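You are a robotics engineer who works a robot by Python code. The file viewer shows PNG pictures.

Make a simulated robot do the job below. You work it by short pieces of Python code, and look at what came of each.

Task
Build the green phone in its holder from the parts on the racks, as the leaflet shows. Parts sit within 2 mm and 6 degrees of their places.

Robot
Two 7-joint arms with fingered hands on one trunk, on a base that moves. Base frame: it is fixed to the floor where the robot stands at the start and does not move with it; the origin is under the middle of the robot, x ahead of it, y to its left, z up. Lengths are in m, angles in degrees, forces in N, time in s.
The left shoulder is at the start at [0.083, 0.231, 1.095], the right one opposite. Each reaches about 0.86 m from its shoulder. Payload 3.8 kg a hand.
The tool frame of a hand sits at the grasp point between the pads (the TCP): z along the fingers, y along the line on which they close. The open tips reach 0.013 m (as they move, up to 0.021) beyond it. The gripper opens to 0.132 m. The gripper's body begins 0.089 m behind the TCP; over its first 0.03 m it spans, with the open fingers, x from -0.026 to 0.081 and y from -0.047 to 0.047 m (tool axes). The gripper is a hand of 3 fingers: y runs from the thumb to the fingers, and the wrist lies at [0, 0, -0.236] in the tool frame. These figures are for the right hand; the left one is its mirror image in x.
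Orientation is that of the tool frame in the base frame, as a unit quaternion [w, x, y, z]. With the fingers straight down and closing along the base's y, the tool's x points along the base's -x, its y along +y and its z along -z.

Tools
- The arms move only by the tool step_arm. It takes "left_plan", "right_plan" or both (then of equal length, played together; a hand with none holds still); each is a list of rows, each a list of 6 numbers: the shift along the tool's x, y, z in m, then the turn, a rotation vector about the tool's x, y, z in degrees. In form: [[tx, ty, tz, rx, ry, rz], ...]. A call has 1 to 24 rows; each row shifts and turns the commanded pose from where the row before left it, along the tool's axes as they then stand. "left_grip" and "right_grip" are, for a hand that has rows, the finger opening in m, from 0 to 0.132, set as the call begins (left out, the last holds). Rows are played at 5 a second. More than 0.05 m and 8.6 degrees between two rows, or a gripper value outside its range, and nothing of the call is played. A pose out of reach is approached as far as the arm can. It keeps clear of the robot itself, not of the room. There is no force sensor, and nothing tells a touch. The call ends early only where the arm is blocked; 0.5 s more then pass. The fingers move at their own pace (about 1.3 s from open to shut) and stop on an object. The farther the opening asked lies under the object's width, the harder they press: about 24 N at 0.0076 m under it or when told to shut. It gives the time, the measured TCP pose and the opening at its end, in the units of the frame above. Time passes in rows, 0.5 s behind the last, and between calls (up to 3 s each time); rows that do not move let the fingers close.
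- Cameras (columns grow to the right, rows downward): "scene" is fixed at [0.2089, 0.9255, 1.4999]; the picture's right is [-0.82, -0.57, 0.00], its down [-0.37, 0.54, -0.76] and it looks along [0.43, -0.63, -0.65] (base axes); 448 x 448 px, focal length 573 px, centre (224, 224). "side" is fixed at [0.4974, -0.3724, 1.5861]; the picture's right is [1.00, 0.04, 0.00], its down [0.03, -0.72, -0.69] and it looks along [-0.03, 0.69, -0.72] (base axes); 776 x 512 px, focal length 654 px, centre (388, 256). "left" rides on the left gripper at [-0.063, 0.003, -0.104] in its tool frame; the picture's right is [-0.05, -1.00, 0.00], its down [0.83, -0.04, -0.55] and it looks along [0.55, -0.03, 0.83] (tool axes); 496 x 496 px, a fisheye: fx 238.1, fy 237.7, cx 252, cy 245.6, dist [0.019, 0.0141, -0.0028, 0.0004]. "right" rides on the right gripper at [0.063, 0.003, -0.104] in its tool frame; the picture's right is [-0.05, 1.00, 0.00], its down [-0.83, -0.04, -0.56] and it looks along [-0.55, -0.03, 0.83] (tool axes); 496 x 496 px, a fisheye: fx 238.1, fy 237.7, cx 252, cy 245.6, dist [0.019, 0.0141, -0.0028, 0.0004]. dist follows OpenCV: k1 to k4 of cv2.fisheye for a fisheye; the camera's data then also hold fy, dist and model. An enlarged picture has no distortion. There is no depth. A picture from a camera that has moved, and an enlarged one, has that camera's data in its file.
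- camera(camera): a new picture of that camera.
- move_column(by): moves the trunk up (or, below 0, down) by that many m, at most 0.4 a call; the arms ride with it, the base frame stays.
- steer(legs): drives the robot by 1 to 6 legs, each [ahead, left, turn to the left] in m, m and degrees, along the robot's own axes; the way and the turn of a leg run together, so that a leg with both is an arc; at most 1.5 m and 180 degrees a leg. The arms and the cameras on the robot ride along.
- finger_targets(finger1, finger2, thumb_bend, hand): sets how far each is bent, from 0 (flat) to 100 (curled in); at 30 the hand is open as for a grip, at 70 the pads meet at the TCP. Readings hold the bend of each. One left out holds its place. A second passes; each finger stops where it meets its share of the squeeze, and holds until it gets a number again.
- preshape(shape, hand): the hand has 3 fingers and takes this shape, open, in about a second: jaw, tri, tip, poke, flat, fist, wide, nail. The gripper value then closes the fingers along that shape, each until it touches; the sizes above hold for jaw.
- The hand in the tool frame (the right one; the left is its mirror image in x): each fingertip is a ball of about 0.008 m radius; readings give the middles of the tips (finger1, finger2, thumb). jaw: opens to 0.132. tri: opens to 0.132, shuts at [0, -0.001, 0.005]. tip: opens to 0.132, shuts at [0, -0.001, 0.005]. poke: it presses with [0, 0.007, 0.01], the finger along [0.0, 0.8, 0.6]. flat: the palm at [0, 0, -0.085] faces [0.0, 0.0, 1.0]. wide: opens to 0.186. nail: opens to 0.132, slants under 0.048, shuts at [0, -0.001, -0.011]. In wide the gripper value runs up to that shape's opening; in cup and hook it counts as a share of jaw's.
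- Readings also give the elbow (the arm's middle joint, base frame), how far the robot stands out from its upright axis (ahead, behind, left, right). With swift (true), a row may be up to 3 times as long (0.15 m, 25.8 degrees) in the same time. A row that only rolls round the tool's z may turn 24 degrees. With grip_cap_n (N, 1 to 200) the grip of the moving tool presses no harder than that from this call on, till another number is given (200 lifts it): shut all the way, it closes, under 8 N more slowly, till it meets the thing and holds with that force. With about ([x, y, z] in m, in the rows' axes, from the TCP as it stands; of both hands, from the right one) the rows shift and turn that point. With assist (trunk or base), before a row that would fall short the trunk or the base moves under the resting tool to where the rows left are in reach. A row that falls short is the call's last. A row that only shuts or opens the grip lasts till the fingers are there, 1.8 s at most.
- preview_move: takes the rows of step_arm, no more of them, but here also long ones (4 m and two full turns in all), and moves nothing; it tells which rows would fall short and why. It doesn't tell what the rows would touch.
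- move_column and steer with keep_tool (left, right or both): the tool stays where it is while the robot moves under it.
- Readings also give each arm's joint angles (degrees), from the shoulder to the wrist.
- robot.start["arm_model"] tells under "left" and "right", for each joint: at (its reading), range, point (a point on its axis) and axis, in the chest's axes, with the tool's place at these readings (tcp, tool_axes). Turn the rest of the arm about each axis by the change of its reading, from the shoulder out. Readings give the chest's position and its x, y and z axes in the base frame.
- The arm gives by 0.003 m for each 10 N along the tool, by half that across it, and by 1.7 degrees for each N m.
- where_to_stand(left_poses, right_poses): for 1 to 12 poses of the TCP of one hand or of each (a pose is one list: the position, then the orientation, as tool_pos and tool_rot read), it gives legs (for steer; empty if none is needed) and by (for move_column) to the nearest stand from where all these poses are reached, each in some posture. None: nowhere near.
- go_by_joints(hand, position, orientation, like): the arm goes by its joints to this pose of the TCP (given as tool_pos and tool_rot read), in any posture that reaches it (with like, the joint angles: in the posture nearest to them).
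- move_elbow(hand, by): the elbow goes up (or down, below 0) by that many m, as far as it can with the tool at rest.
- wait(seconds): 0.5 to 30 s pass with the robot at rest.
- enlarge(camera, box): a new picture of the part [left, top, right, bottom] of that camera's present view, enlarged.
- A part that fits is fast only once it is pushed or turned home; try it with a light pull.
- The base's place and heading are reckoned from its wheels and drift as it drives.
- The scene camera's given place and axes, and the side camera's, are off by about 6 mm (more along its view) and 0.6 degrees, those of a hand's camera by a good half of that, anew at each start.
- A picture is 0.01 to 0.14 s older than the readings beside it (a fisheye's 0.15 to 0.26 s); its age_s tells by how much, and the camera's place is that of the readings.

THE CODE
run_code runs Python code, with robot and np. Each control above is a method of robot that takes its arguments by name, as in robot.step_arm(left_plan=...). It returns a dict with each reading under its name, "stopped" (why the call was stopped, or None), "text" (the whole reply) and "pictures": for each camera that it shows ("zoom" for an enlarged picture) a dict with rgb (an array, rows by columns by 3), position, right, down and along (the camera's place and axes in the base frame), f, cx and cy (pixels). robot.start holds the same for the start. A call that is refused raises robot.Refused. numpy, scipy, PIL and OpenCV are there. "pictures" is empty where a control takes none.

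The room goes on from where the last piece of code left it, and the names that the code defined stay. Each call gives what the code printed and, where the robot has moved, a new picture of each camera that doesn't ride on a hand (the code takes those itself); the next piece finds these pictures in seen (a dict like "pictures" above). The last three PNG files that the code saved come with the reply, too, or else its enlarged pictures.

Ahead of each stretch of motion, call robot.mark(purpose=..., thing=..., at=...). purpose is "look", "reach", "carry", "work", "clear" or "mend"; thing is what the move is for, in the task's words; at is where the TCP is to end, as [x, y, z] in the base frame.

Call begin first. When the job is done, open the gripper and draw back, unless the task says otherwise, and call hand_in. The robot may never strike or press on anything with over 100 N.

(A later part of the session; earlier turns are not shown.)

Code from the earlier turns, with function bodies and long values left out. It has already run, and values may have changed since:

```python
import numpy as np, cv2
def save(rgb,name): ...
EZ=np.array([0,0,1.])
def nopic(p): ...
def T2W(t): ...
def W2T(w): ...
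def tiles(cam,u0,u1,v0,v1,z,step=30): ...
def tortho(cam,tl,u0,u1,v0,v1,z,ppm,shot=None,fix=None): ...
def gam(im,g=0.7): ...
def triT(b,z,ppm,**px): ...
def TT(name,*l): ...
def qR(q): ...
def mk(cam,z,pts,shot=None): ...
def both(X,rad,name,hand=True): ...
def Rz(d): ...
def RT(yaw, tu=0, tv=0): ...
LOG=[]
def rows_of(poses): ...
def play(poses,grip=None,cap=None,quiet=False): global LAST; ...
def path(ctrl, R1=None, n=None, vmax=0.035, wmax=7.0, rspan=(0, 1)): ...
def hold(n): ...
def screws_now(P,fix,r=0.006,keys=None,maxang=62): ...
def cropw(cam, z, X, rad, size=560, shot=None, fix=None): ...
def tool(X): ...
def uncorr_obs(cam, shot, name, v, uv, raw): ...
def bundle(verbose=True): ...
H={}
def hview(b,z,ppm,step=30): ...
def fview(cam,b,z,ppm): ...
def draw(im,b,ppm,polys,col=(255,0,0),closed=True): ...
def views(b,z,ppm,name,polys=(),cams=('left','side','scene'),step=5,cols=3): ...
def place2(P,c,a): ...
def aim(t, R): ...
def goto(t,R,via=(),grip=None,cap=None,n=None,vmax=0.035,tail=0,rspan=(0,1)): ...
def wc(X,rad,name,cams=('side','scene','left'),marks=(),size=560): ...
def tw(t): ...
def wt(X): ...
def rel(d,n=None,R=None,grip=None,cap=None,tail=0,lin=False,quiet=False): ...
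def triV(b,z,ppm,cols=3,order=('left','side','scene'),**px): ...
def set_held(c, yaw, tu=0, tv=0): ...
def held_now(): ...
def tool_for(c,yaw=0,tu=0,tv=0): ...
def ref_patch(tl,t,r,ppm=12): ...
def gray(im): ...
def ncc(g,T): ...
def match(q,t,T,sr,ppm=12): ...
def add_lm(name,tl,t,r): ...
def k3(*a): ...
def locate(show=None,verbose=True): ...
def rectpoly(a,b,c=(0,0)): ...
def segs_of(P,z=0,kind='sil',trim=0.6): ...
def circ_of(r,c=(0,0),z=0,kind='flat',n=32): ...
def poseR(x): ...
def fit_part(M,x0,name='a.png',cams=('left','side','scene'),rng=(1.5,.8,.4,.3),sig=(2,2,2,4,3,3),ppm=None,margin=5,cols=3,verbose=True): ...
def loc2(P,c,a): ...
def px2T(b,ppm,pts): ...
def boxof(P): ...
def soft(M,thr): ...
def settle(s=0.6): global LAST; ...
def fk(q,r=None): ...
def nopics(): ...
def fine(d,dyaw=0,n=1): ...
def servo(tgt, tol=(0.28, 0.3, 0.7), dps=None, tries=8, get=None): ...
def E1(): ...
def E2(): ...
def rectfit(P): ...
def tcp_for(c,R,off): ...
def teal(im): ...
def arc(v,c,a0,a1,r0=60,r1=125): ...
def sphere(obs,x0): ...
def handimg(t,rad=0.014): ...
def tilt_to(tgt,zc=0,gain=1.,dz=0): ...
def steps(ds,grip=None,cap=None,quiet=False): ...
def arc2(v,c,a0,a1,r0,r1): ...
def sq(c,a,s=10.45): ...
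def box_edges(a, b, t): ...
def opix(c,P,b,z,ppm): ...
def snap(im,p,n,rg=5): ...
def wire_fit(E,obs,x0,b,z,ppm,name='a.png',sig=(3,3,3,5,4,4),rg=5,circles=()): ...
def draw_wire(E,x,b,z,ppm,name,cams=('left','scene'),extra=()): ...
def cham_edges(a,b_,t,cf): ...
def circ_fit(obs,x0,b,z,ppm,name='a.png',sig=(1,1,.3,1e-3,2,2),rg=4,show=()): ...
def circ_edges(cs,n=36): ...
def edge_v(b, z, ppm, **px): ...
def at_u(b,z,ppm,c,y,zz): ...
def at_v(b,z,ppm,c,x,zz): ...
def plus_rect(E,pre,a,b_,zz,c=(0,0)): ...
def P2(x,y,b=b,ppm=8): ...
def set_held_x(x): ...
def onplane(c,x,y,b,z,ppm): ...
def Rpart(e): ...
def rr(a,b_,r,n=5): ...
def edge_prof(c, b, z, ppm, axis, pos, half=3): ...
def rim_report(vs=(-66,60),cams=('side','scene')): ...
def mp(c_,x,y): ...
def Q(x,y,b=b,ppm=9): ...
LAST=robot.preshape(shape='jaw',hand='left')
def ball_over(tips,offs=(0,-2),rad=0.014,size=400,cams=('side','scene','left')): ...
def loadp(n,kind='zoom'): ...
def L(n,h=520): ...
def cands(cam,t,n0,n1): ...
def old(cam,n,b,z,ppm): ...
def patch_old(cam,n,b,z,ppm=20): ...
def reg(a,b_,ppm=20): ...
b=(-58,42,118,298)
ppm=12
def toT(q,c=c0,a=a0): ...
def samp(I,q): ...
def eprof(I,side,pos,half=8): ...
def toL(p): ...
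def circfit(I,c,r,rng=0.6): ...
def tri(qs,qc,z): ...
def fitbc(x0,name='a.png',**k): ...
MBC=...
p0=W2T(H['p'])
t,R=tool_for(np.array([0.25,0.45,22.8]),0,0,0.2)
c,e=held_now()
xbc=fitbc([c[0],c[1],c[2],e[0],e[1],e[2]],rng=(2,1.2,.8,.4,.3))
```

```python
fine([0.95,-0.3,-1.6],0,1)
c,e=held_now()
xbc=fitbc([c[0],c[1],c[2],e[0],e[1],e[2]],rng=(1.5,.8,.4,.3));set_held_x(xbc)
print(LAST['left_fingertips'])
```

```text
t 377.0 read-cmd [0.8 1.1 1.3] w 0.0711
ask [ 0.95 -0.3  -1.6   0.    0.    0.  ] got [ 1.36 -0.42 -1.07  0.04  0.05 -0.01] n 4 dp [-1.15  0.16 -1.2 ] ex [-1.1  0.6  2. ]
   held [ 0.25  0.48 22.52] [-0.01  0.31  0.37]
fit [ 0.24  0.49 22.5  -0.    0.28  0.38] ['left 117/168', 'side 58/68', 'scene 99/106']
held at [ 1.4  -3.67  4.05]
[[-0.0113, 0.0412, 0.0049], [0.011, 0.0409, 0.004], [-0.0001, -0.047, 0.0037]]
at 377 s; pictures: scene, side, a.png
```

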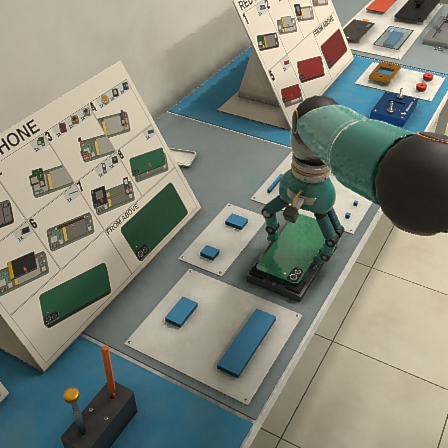

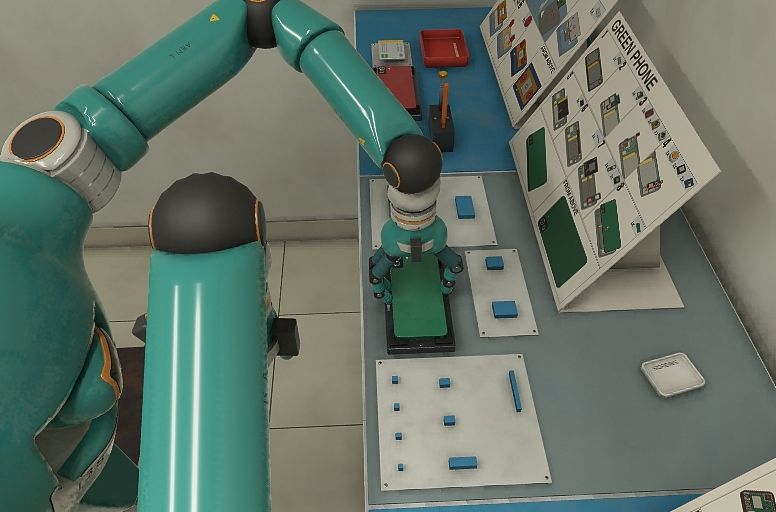

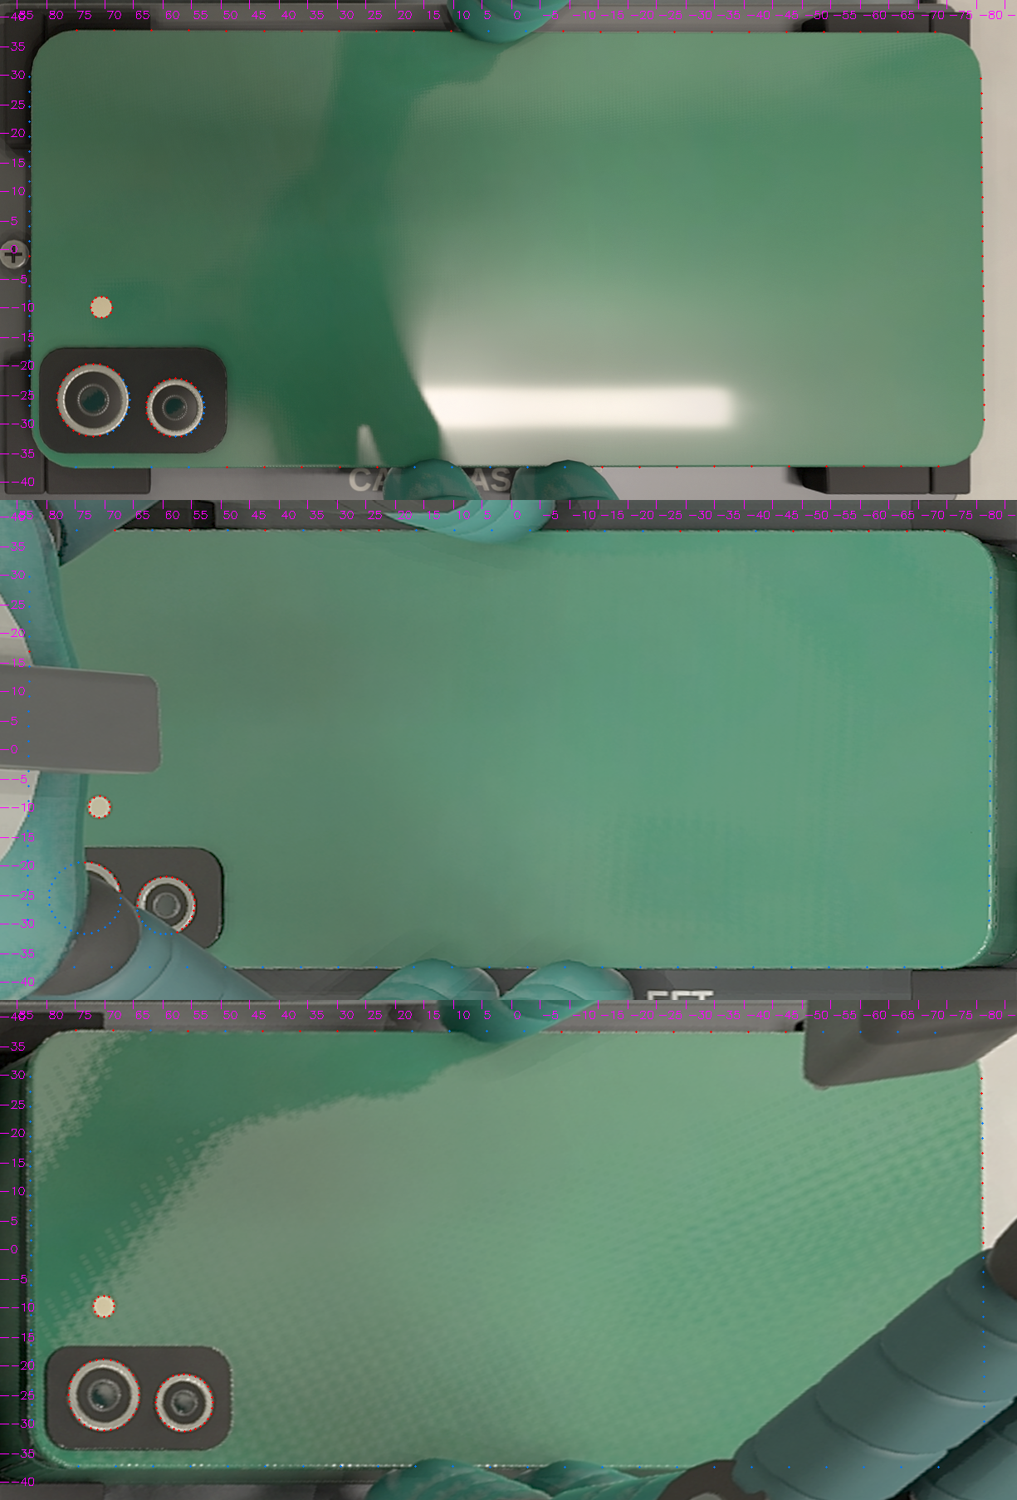

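```python
fine([0,0,-1.9],0,1)
c,e=held_now()
xbc=fitbc([c[0],c[1],max(c[2],20.9),e[0],e[1],e[2]],rng=(1.5,.8,.4,.3));set_held_x(xbc)
print(LAST['left_fingertips'])
```

```text
t 378.2 read-cmd [2.8 0.9 0.8] w 0.0711
ask [ 0.   0.  -1.9  0.   0.   0. ] got [-0.08  0.02 -1.75 -0.01  0.02 -0.  ] n 4 dp [-1.23  0.18 -1.05] ex [-1.3  0.7  2.5]
   held [ 0.16  0.51 20.74] [-0.    0.27  0.4 ]
fit [ 0.16  0.55 20.91  0.   -0.03  0.29] ['left 126/166', 'side 63/68', 'scene 99/107']
held at [ 1.35 -3.68  3.88]
[[-0.0113, 0.0412, 0.0049], [0.011, 0.0409, 0.004], [-0.0001, -0.047, 0.0037]]
at 378 s; pictures: scene, side, a.png
```

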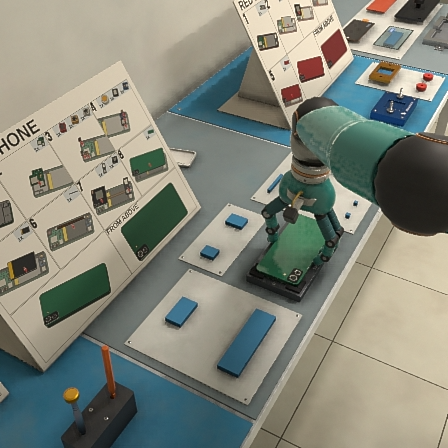

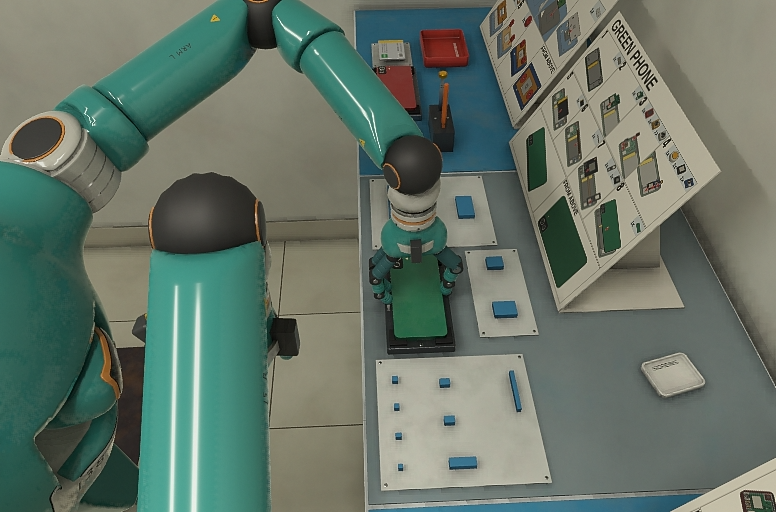

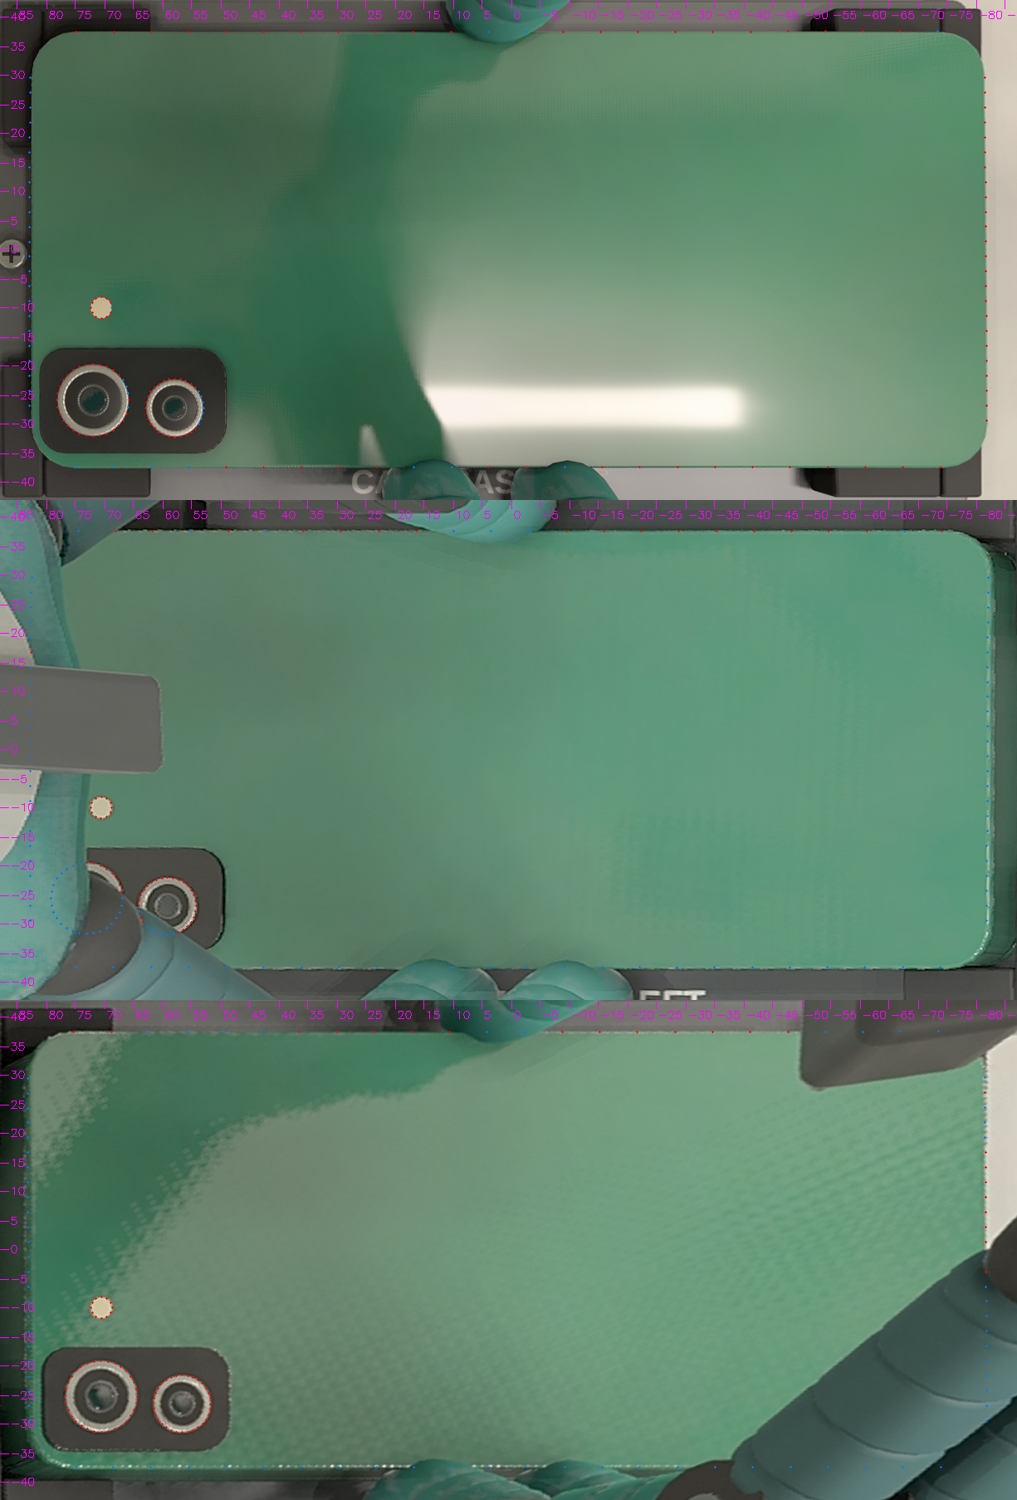

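```python
print(LAST['left_bend'],LAST['left_width'])
for tp_ in LAST['left_fingertips']:print(W2T(tw(np.array(tp_)*1e3)).round(1))
print([(r[2]['left_bend'],r[2]['left_width']) for r in LOG[-22:]])
print([ (r[2]['t'],r[2]['left_shape'],r[2]['left_fingertips'][0][1],r[2]['left_fingertips'][2][1]) for r in LOG if r[2]['left_shape']=='jaw'][:60])
```

```text
[50.0, 50.0, 48.0] 0.0711
[-44.7  13.   18.4]
[-44.3  -9.3  19. ]
[43.4  2.2 22.8]
[([53.0, 53.0, 54.0], 0.0535), ([50.0, 50.0, 51.0], 0.0627), ([50.0, 50.0, 50.0], 0.065), ([66.0, 66.0, 66.0], 0.0136), ([66.0, 66.0, 66.0], 0.0144), ([66.0, 66.0, 65.0], 0.0141), ([66.0, 66.0, 65.0], 0.0157), ([66.0, 66.0, 65.0], 0.0149), ([66.0, 66.0, 66.0], 0.0129), ([55.0, 55.0, 55.0], 0.0496), ([55.0, 55.0, 55.0], 0.0505), ([54.0, 54.0, 55.0], 0.0511), ([54.0, 54.0, 55.0], 0.0519), ([56.0, 56.0, 55.0], 0.0492), ([53.0, 53.0, 55.0], 0.0513), ([42.0, 42.0, 42.0], 0.0922), ([42.0, 42.0, 42.0], 0.0922), ([49.0, 50.0, 46.0], 0.0721), ([50.0, 50.0, 48.0], 0.0711), ([50.0, 50.0, 48.0], 0.0711), ([50.0, 50.0, 48.0], 0.0711), ([50.0, 50.0, 48.0], 0.0711)]
[(323.8, 'jaw', 0.0412, -0.0467), (325.8, 'jaw', 0.0336, -0.0343), (327.4, 'jaw', 0.0431, -0.0446), (328.4, 'jaw', 0.0443, -0.0446), (330.3, 'jaw', 0.0349, -0.0352), (333.8, 'jaw', 0.0349, -0.0352), (335.3, 'jaw', 0.0367, -0.0352), (336.5, 'jaw', 0.0367, -0.0352), (338.1, 'jaw', 0.0398, -0.0399), (339.5, 'jaw', 0.0398, -0.041), (341.5, 'jaw', 0.0139, -0.0163), (342.8, 'jaw', 0.0139, -0.0163), (344.1, 'jaw', 0.0139, -0.0163), (345.3, 'jaw', 0.0145, -0.0163), (346.6, 'jaw', 0.0145, -0.0163), (348.1, 'jaw', 0.0146, -0.0163), (348.9, 'jaw', 0.0329, -0.0338), (354.6, 'jaw', 0.0329, -0.0338), (356.1, 'jaw', 0.0345, -0.0338), (358.0, 'jaw', 0.0354, -0.0338), (359.7, 'jaw', 0.0307, -0.0338), (361.2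, 'jaw', 0.0347, -0.0338), (365.5, 'jaw', 0.0545, -0.0555), (367.1, 'jaw', 0.0545, -0.0555), (369.2, 'jaw', 0.0423, -0.0486), (373.4, 'jaw', 0.0412, -0.047), (375.1, 'jaw', 0.0412, -0.047), (376.3, 'jaw', 0.0412, -0.047), (377.5, 'jaw', 0.0412, -0.047)]
at 378 s; pictures: none, as the robot has not moved
```

```python
play(hold(1),grip=0.088,cap=20)
robot.mark(purpose='work',thing='green back cover',at=[float(v) for v in T2W(np.array([0.3,0.5,33.5]))])
steps([[0,0,4],[0.5,-0.3,7],[1.5,-0.6,4]])
settle(0.5);locate()
xbc=fitbc(xbc,rng=(1.5,.8,.4,.3))
print(LAST['left_fingertips'])
def frame_rep():
    print('side -v',edge_prof('side',(-12,12,-90,-78),19.25,20,'v',0))
    print('scene +v',edge_prof('scene',(-12,12,78,90),19.25,20,'v',0))
    for v_ in(-35,35):print('scene -u',v_,edge_prof('scene',(-43,-34,v_-5,v_+5),19.25,20,'u',0))
frame_rep()
```

```text
t 379.5 n 1 cmdT [-2.4  1.6 25.7] err [2.8 0.9 0.4] [ 0.21  0.47 -0.32] w 0.0878 stopped None
t 380.6 n 3 cmdT [-0.4  0.7 40.7] err [-0.1 -0.4 -0.2] [ 0.21  0.47 -0.32] w 0.0882 stopped None
t 381.1 read-cmd [ 0.  -0.5 -0.2] w 0.0882
loc 8/8 B-+ M+- M++ S+- S-- H+ M-- txt0 rms 0.4 ex [-2.3 -0.   1.7] [ 0.05 -0.07  0.05] TCP [-1.91  0.23 38.58] -cmd [-1.47 -0.5  -2.14] [ 0.24  0.3  -0.2 ]
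fit [ 0.56  0.48 20.74  0.22 -0.02 -0.1 ] ['left 115/172', 'side 92/99', 'scene 109/114']
[[-0.0113, 0.0518, 0.0053], [0.0124, 0.0521, 0.0046], [0.0008, -0.0541, 0.0046]]
side -v [(-80.78, 5), (-81.38, 9), (-81.72, 3), (-82.08, 8), (-85.78, 5), (-86.12, 11), (-86.58, 10)]
scene +v [(89.83, 4), (89.38, 2), (88.28, 9), (87.83, 7), (82.47, 5), (82.03, 2), (81.12, 4)]
scene -u -35 [(-36.02, 6), (-36.42, 9), (-39.33, 3)]
scene -u 35 [(-36.33, 17), (-36.73, 21), (-38.92, 6), (-39.33, 16)]
at 381 s; pictures: scene, side, a.png
```

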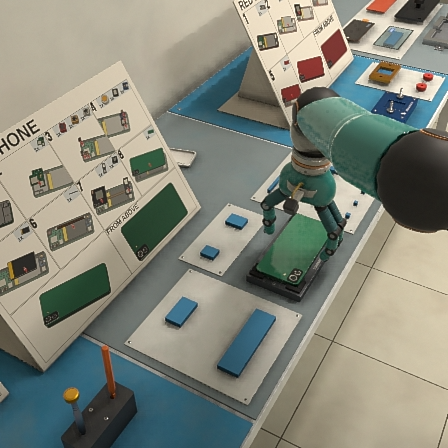

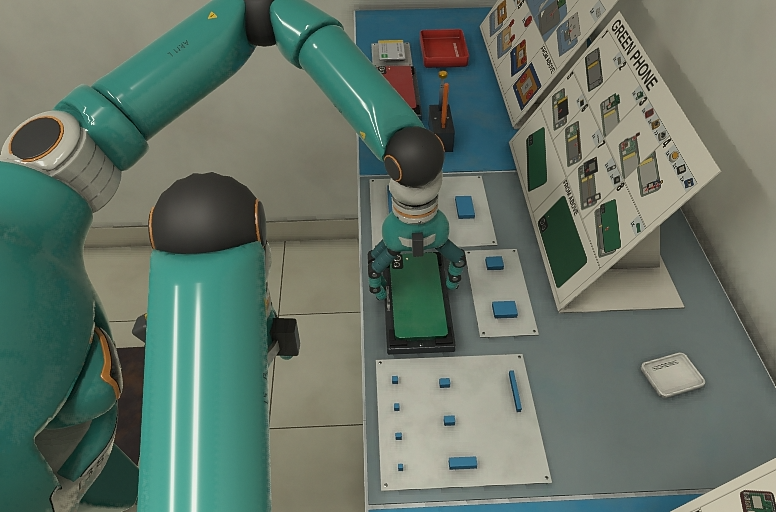

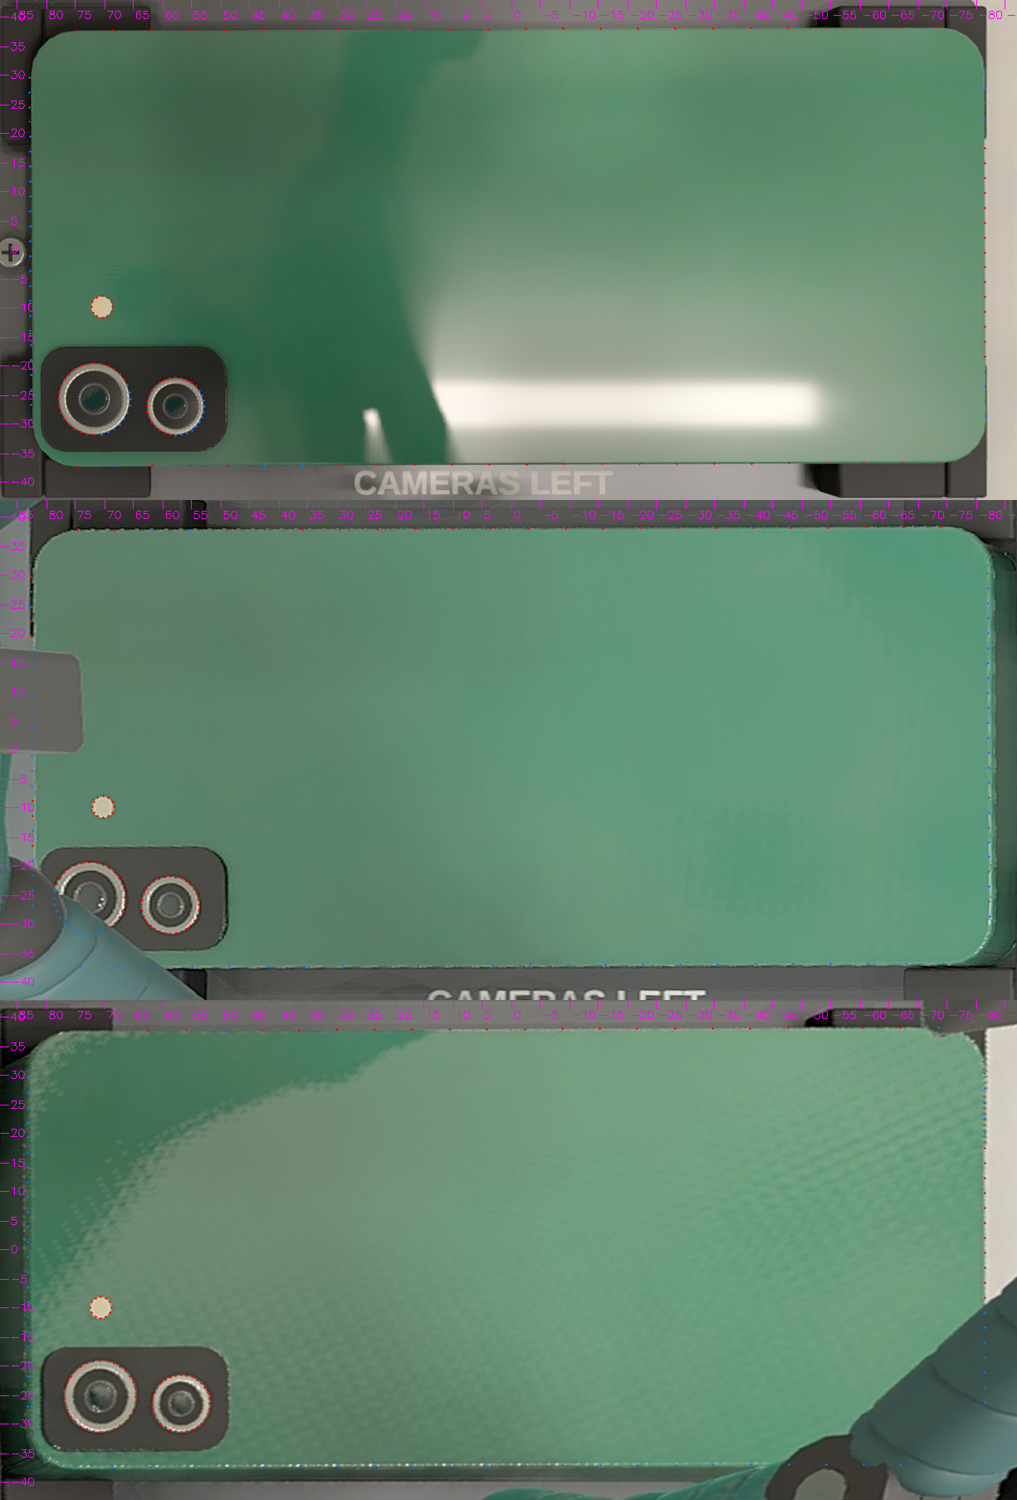

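```python
Rp=RT(90,0,1.0)
H['dp']=np.array([-1.0,0,-2.0]);H['dr']=np.array([0.2,0.2,-0.1])
p1,Rc=aim(np.array([0.8,0.5,38.0]),Rp)
ps=path([p1],Rc,n=4)
for dz in(-2,-4,-6,-8,-10):ps.append((p1+EZ*dz*1e-3,Rc))
play(ps,grip=0.014,cap=20)
settle(0.7);locate()
xbc=fitbc(xbc,rng=(1.5,.8,.4,.3))
print(LAST['left_fingertips']);frame_rep()
```

```text
t 383.3 n 9 cmdT [ 1.8  0.5 30. ] err [-1.2 -1.5  5.7] [-0.16 -0.23  0.3 ] w 0.0118 stopped None
t 384.0 read-cmd [-0.7 -1.8  6.9] w 0.0151
loc 6/6 B-+ M+- M-+ S+- S-- H+ rms 0.2 ex [-1.7  0.1  2.3] [ 0.03 -0.06  0.05] TCP [ 0.15 -1.19 33.95] -cmd [-1.65 -1.69  3.95] [-0.13 -0.3   0.26]
fit [-0.91  0.75 20.63 -0.13  0.15  0.02] ['left 72/95', 'side 24/34', 'scene 25/51']
[[-0.0119, 0.0176, 0.005], [0.0125, 0.0173, 0.0061], [0.0, -0.0167, 0.004]]
side -v [(-80.28, 5), (-80.92, 10), (-81.28, 3), (-81.67, 5), (-85.88, 5), (-86.22, 11), (-86.62, 10)]
scene +v [(89.83, 3), (89.42, 2), (88.33, 9), (87.83, 7), (83.12, 6), (82.62, 2), (81.78, 5)]
scene -u -35 [(-38.98, 6), (-39.38, 7), (-39.88, 12), (-40.33, 3), (-40.98, 2), (-41.23, 3), (-41.42, 3)]
scene -u 35 [(-38.88, 8), (-39.23, 6), (-39.77, 10), (-40.17, 2), (-41.08, 2)]
at 384 s; pictures: scene, side, a.png
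```

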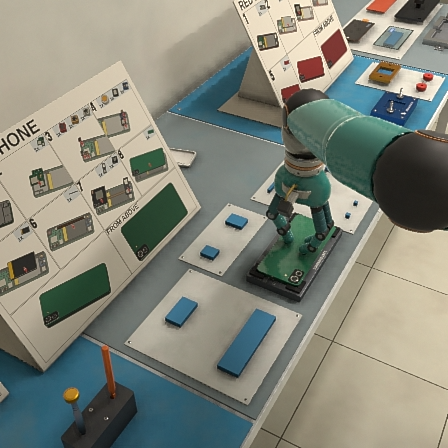

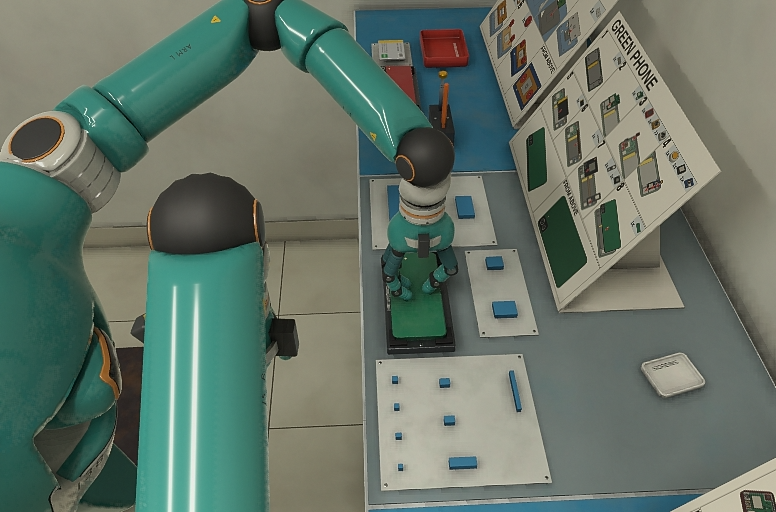

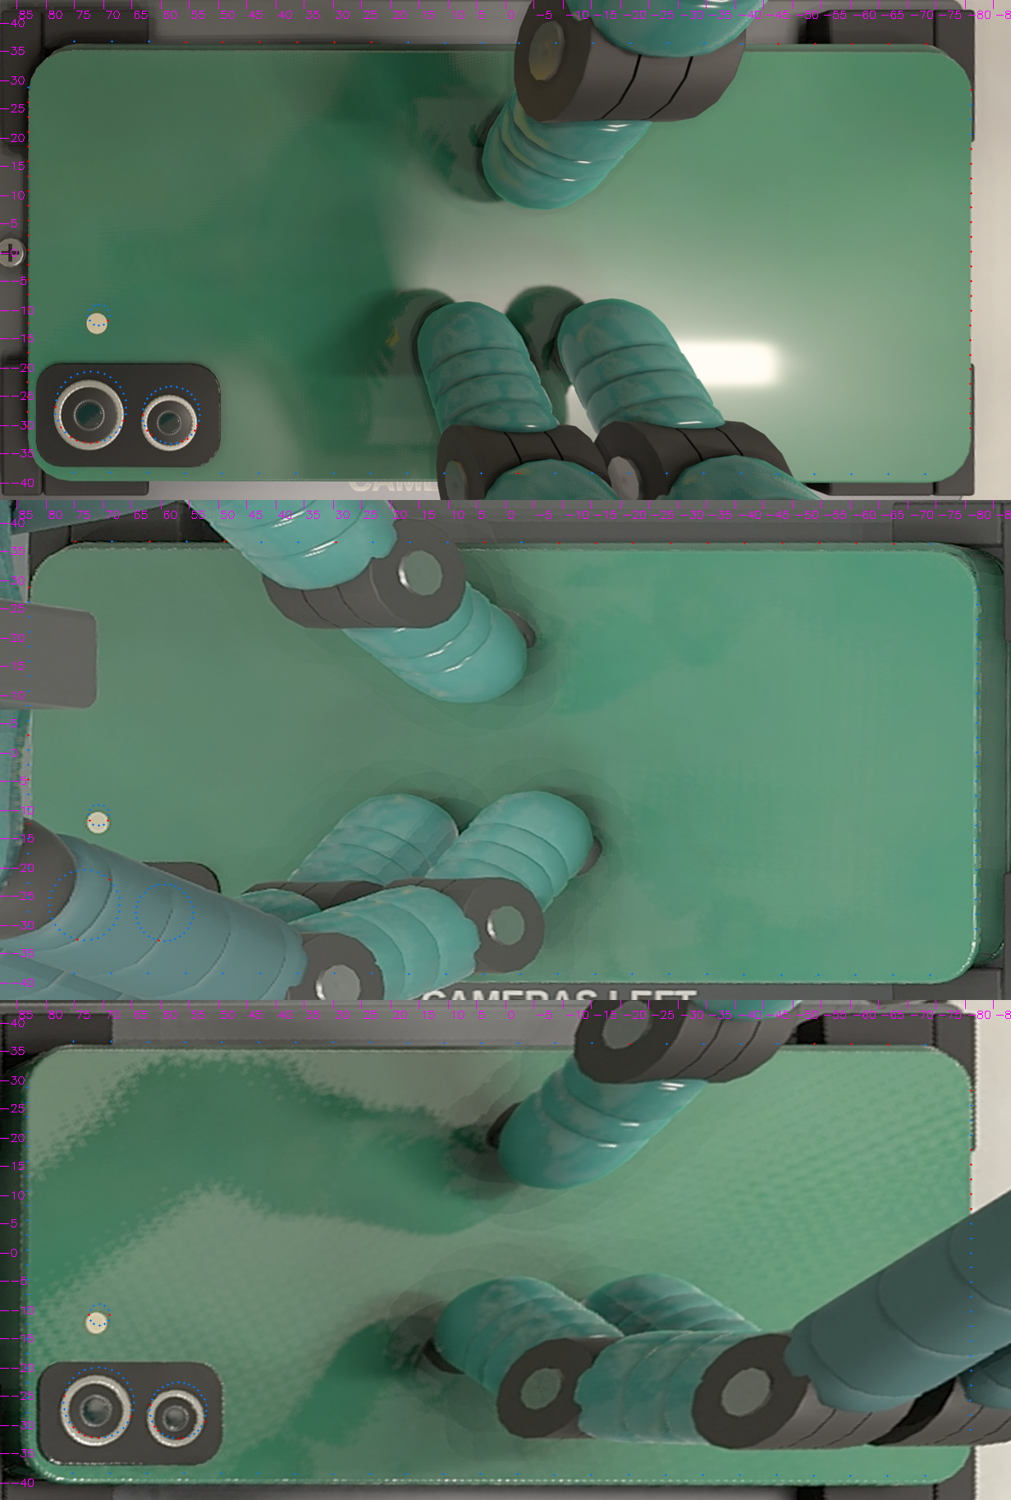

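```python
xbc=fitbc([-2.2,0.9,20.75,-0.1,0,0],rng=(1.0,.6,.4,.3))
for v_ in(-68,-45,45,68):
    for c_ in('left','side','scene'):
        print(v_,c_,'+u',edge_prof(c_,(32,41,v_-3,v_+3),19.25,20,'u',0),' -u',edge_prof(c_,(-43,-34,v_-3,v_+3),19.25,20,'u',0))
r1=wc(T2W(np.array([35,-80,19.])),0.011,None,size=500)['im']
r2=wc(T2W(np.array([35,80,19.])),0.011,None,size=500)['im']
r3=wc(T2W(np.array([-37,80,19.])),0.011,None,size=500)['im']
save(np.vstack([r1,r2,r3]),'b.png')
```

```text
fit [-2.28  1.03 20.64 -0.17 -0.02  0.03] ['left 93/157', 'side 28/42', 'scene 98/110']
-68 left +u [(36.77, 16), (35.42, 10)]  -u [(-40.48, 15), (-42.77, 32)]
-68 side +u [(37.08, 6), (36.77, 21), (35.38, 6)]  -u [(-40.08, 24), (-40.38, 6)]
-68 scene +u [(36.77, 11), (36.27, 3), (35.73, 8)]  -u [(-39.08, 5), (-39.88, 13), (-40.38, 3)]
-45 left +u [(36.83, 4), (36.62, 2), (35.92, 2), (35.48, 8)]  -u [(-35.88, 3), (-36.08, 3), (-36.52, 2)]
-45 side +u [(40.33, 3), (37.08, 3), (36.73, 13), (35.33, 5)]  -u [(-39.62, 4), (-40.02, 18), (-40.38, 7)]
-45 scene +u [(40.88, 2), (34.08, 1), (33.17, 1), (32.23, 1)]  -u [(-39.02, 6), (-39.38, 6), (-39.92, 15), (-40.38, 4), (-41.02, 3)]
45 left +u [(38.52, 2), (38.38, 3), (37.77, 4), (37.17, 3), (36.52, 5), (35.98, 2), (35.67, 13)]  -u [(-40.02, 6), (-40.23, 20)]
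45 side +u [(39.58, 1), (35.48, 2), (34.42, 2), (33.12, 1), (32.23, 1)]  -u []
45 scene +u [(37.77, 4), (36.02, 11), (35.62, 2)]  -u [(-38.88, 7), (-39.23, 3), (-39.73, 12), (-40.12, 2)]
68 left +u [(36.83, 10), (36.48, 3), (36.17, 3), (35.73, 12)]  -u [(-34.33, 4), (-37.77, 15), (-40.23, 17), (-42.77, 19)]
68 side +u [(37.12, 9), (36.88, 20), (35.83, 9)]  -u []
68 scene +u [(36.88, 7), (36.08, 13), (35.67, 4)]  -u [(-35.92, 13), (-36.27, 14), (-36.58, 12), (-38.83, 15), (-39.23, 13), (-39.62, 14), (-40.08, 3)]
at 384 s; pictures: a.png, b.png
```

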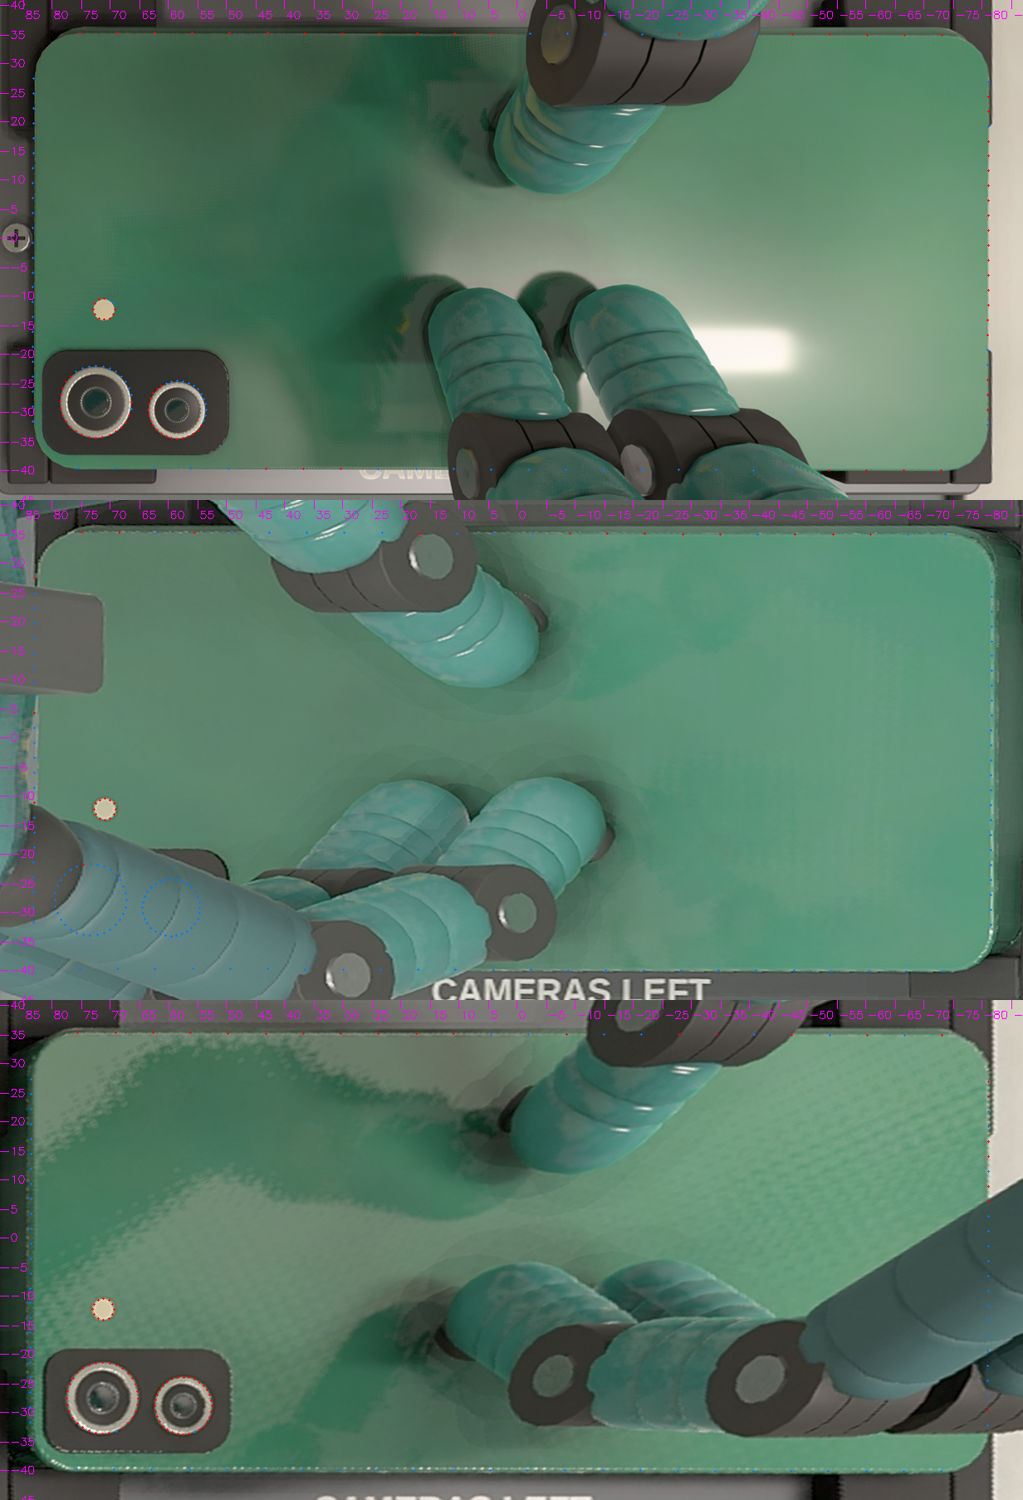

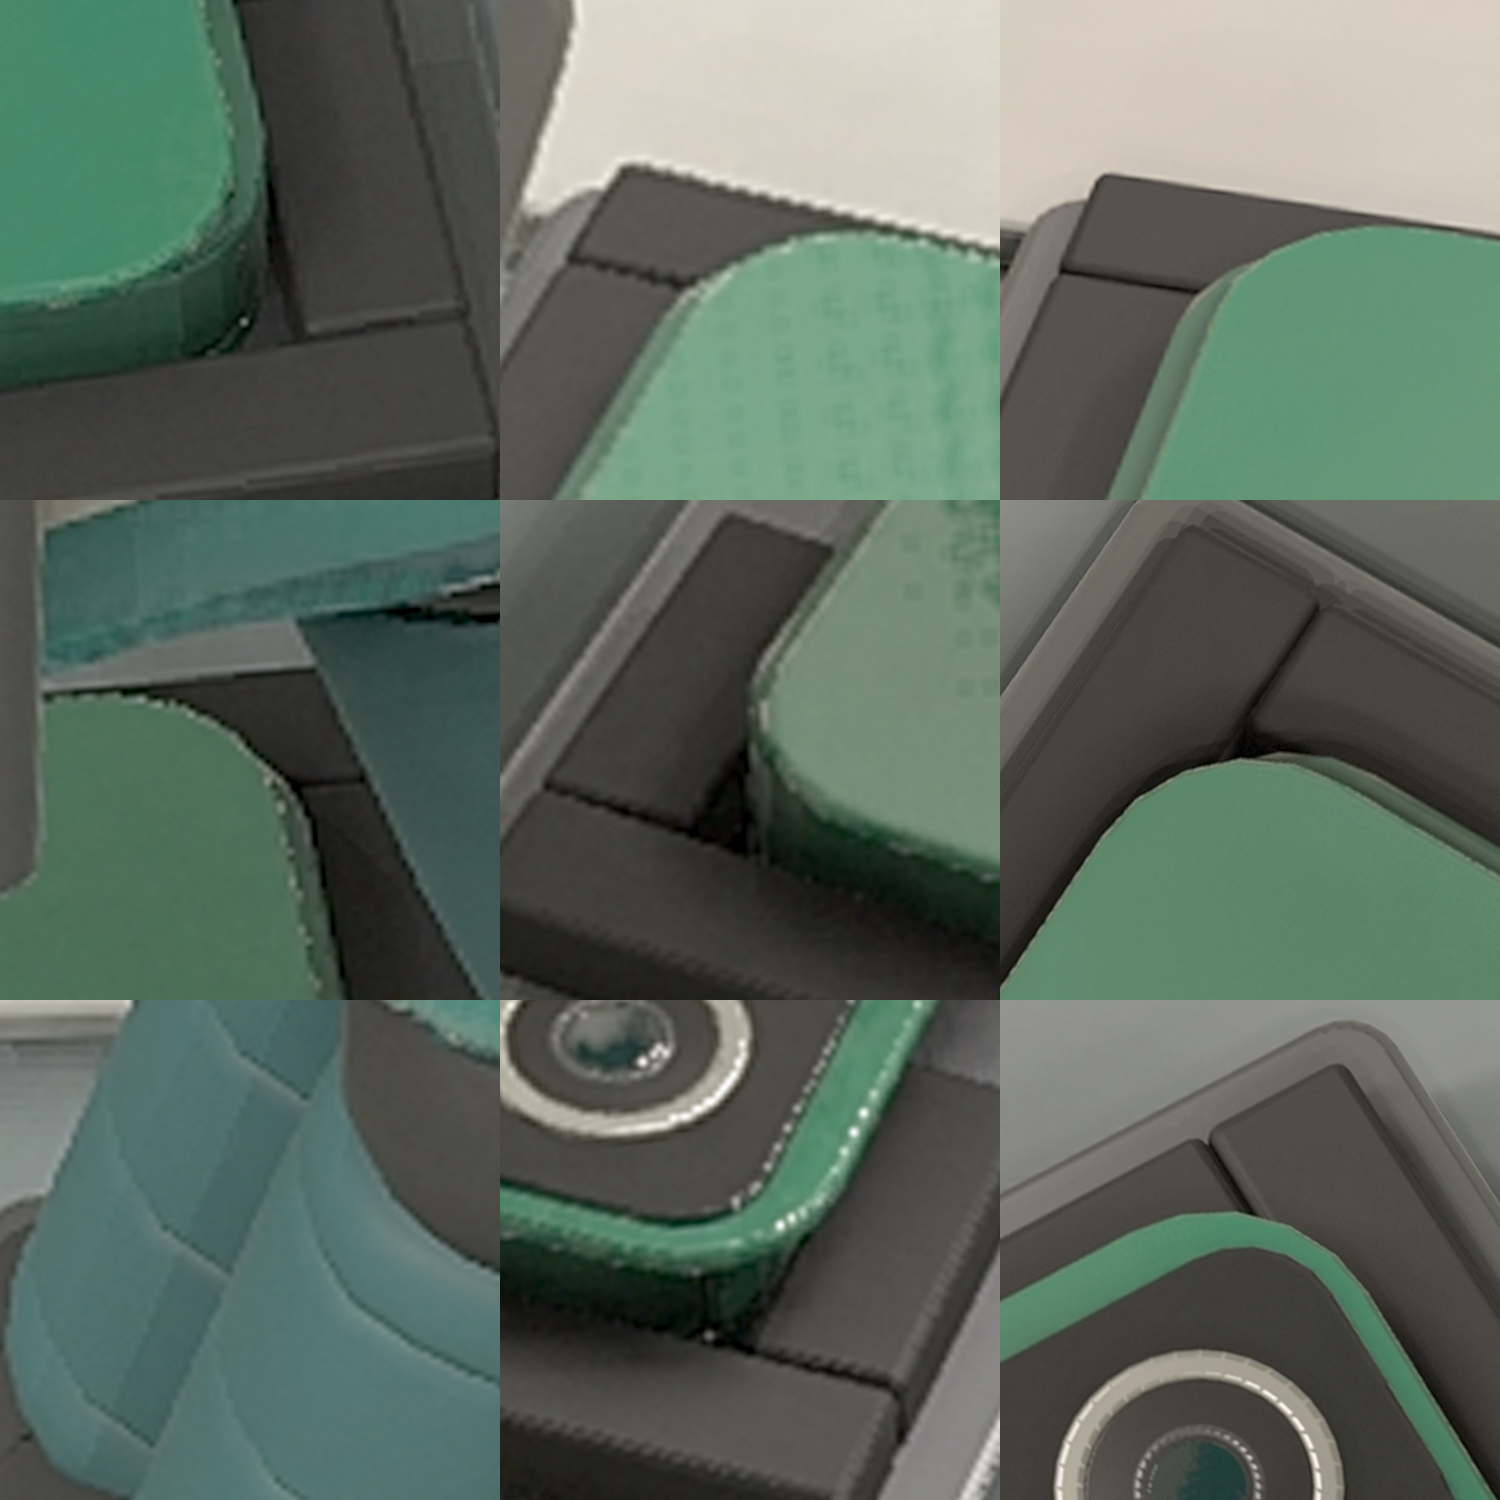

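```python
robot.mark(purpose='mend',thing='green back cover',at=[float(v) for v in T2W(np.array([1.5,-1.0,34.0]))])
def cover_rep(x0,name='a.png'):
    x=fitbc(x0,name,rng=(1.5,1.0,.6,.4,.3));print('tips',LAST['left_fingertips'])
    for v_ in(-68,68):print(v_,'side +u',edge_prof('side',(32,41,v_-3,v_+3),19.25,20,'u',0),'left +u',edge_prof('left',(32,41,v_-3,v_+3),19.25,20,'u',0))
    return x
def lens_uv(z=21.9):
    # cover position from the big lens ring and the flash, robust to shifts of a few mm
    global b,ppm
    b=(-38,-2,58,84);ppm=16;I=hview(b,z,ppm);g=cv2.GaussianBlur(I.mean(2).astype(np.float32),(0,0),1.5)
    yy,xx=np.mgrid[-110:111,-110:111]/ppm;rr=np.hypot(xx,yy);Tm=((rr>5.1)&(rr<6.1)).astype(np.float32)
    r=cv2.matchTemplate(g,Tm,cv2.TM_CCOEFF_NORMED);j,i=np.unravel_index(r.argmax(),r.shape)
    return np.array([b[1]-(j+110.5)/ppm+25.79,b[3]-(i+110.5)/ppm-71.25])
print(lens_uv())
steps([[0.3,0,1.2],[0.3,0,1.2],[0.3,0,1.1]])
settle(0.8);locate()
q=lens_uv();print(q)
xbc=cover_rep([q[0],q[1],20.7,0,0,0])
```

```text
[-2.1788  1.0312]
t 385.1 n 3 cmdT [ 2.7  0.5 33.5] err [2.5 0.1 2. ] [-0.24 -0.15  0.23] w 0.0136 stopped None
t 385.9 read-cmd [1.4 0.3 4.4] w 0.0137
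loc 7/7 B-+ M+- M++ M-+ S+- S-- H+ rms 0.2 ex [-1.   0.7  2.4] [ 0.03 -0.08 -0.05] TCP [ 2.7  -0.63 34.4 ] -cmd [-0.   -1.13  0.9 ] [-0.09 -0.18  0.23]
[-0.1163  0.6562]
fit [-0.24  0.64 20.7  -0.11 -0.05  0.01] ['left 98/159', 'side 31/43', 'scene 96/104']
tips [[-0.0117, 0.016, 0.0059], [0.0123, 0.0173, 0.0055], [0.0001, -0.0165, 0.0043]]
-68 side +u [(37.77, 6), (37.42, 22)] left +u [(37.58, 19)]
68 side +u [(38.12, 7), (37.77, 25)] left +u [(37.83, 24)]
at 386 s; pictures: scene, side, a.png
```

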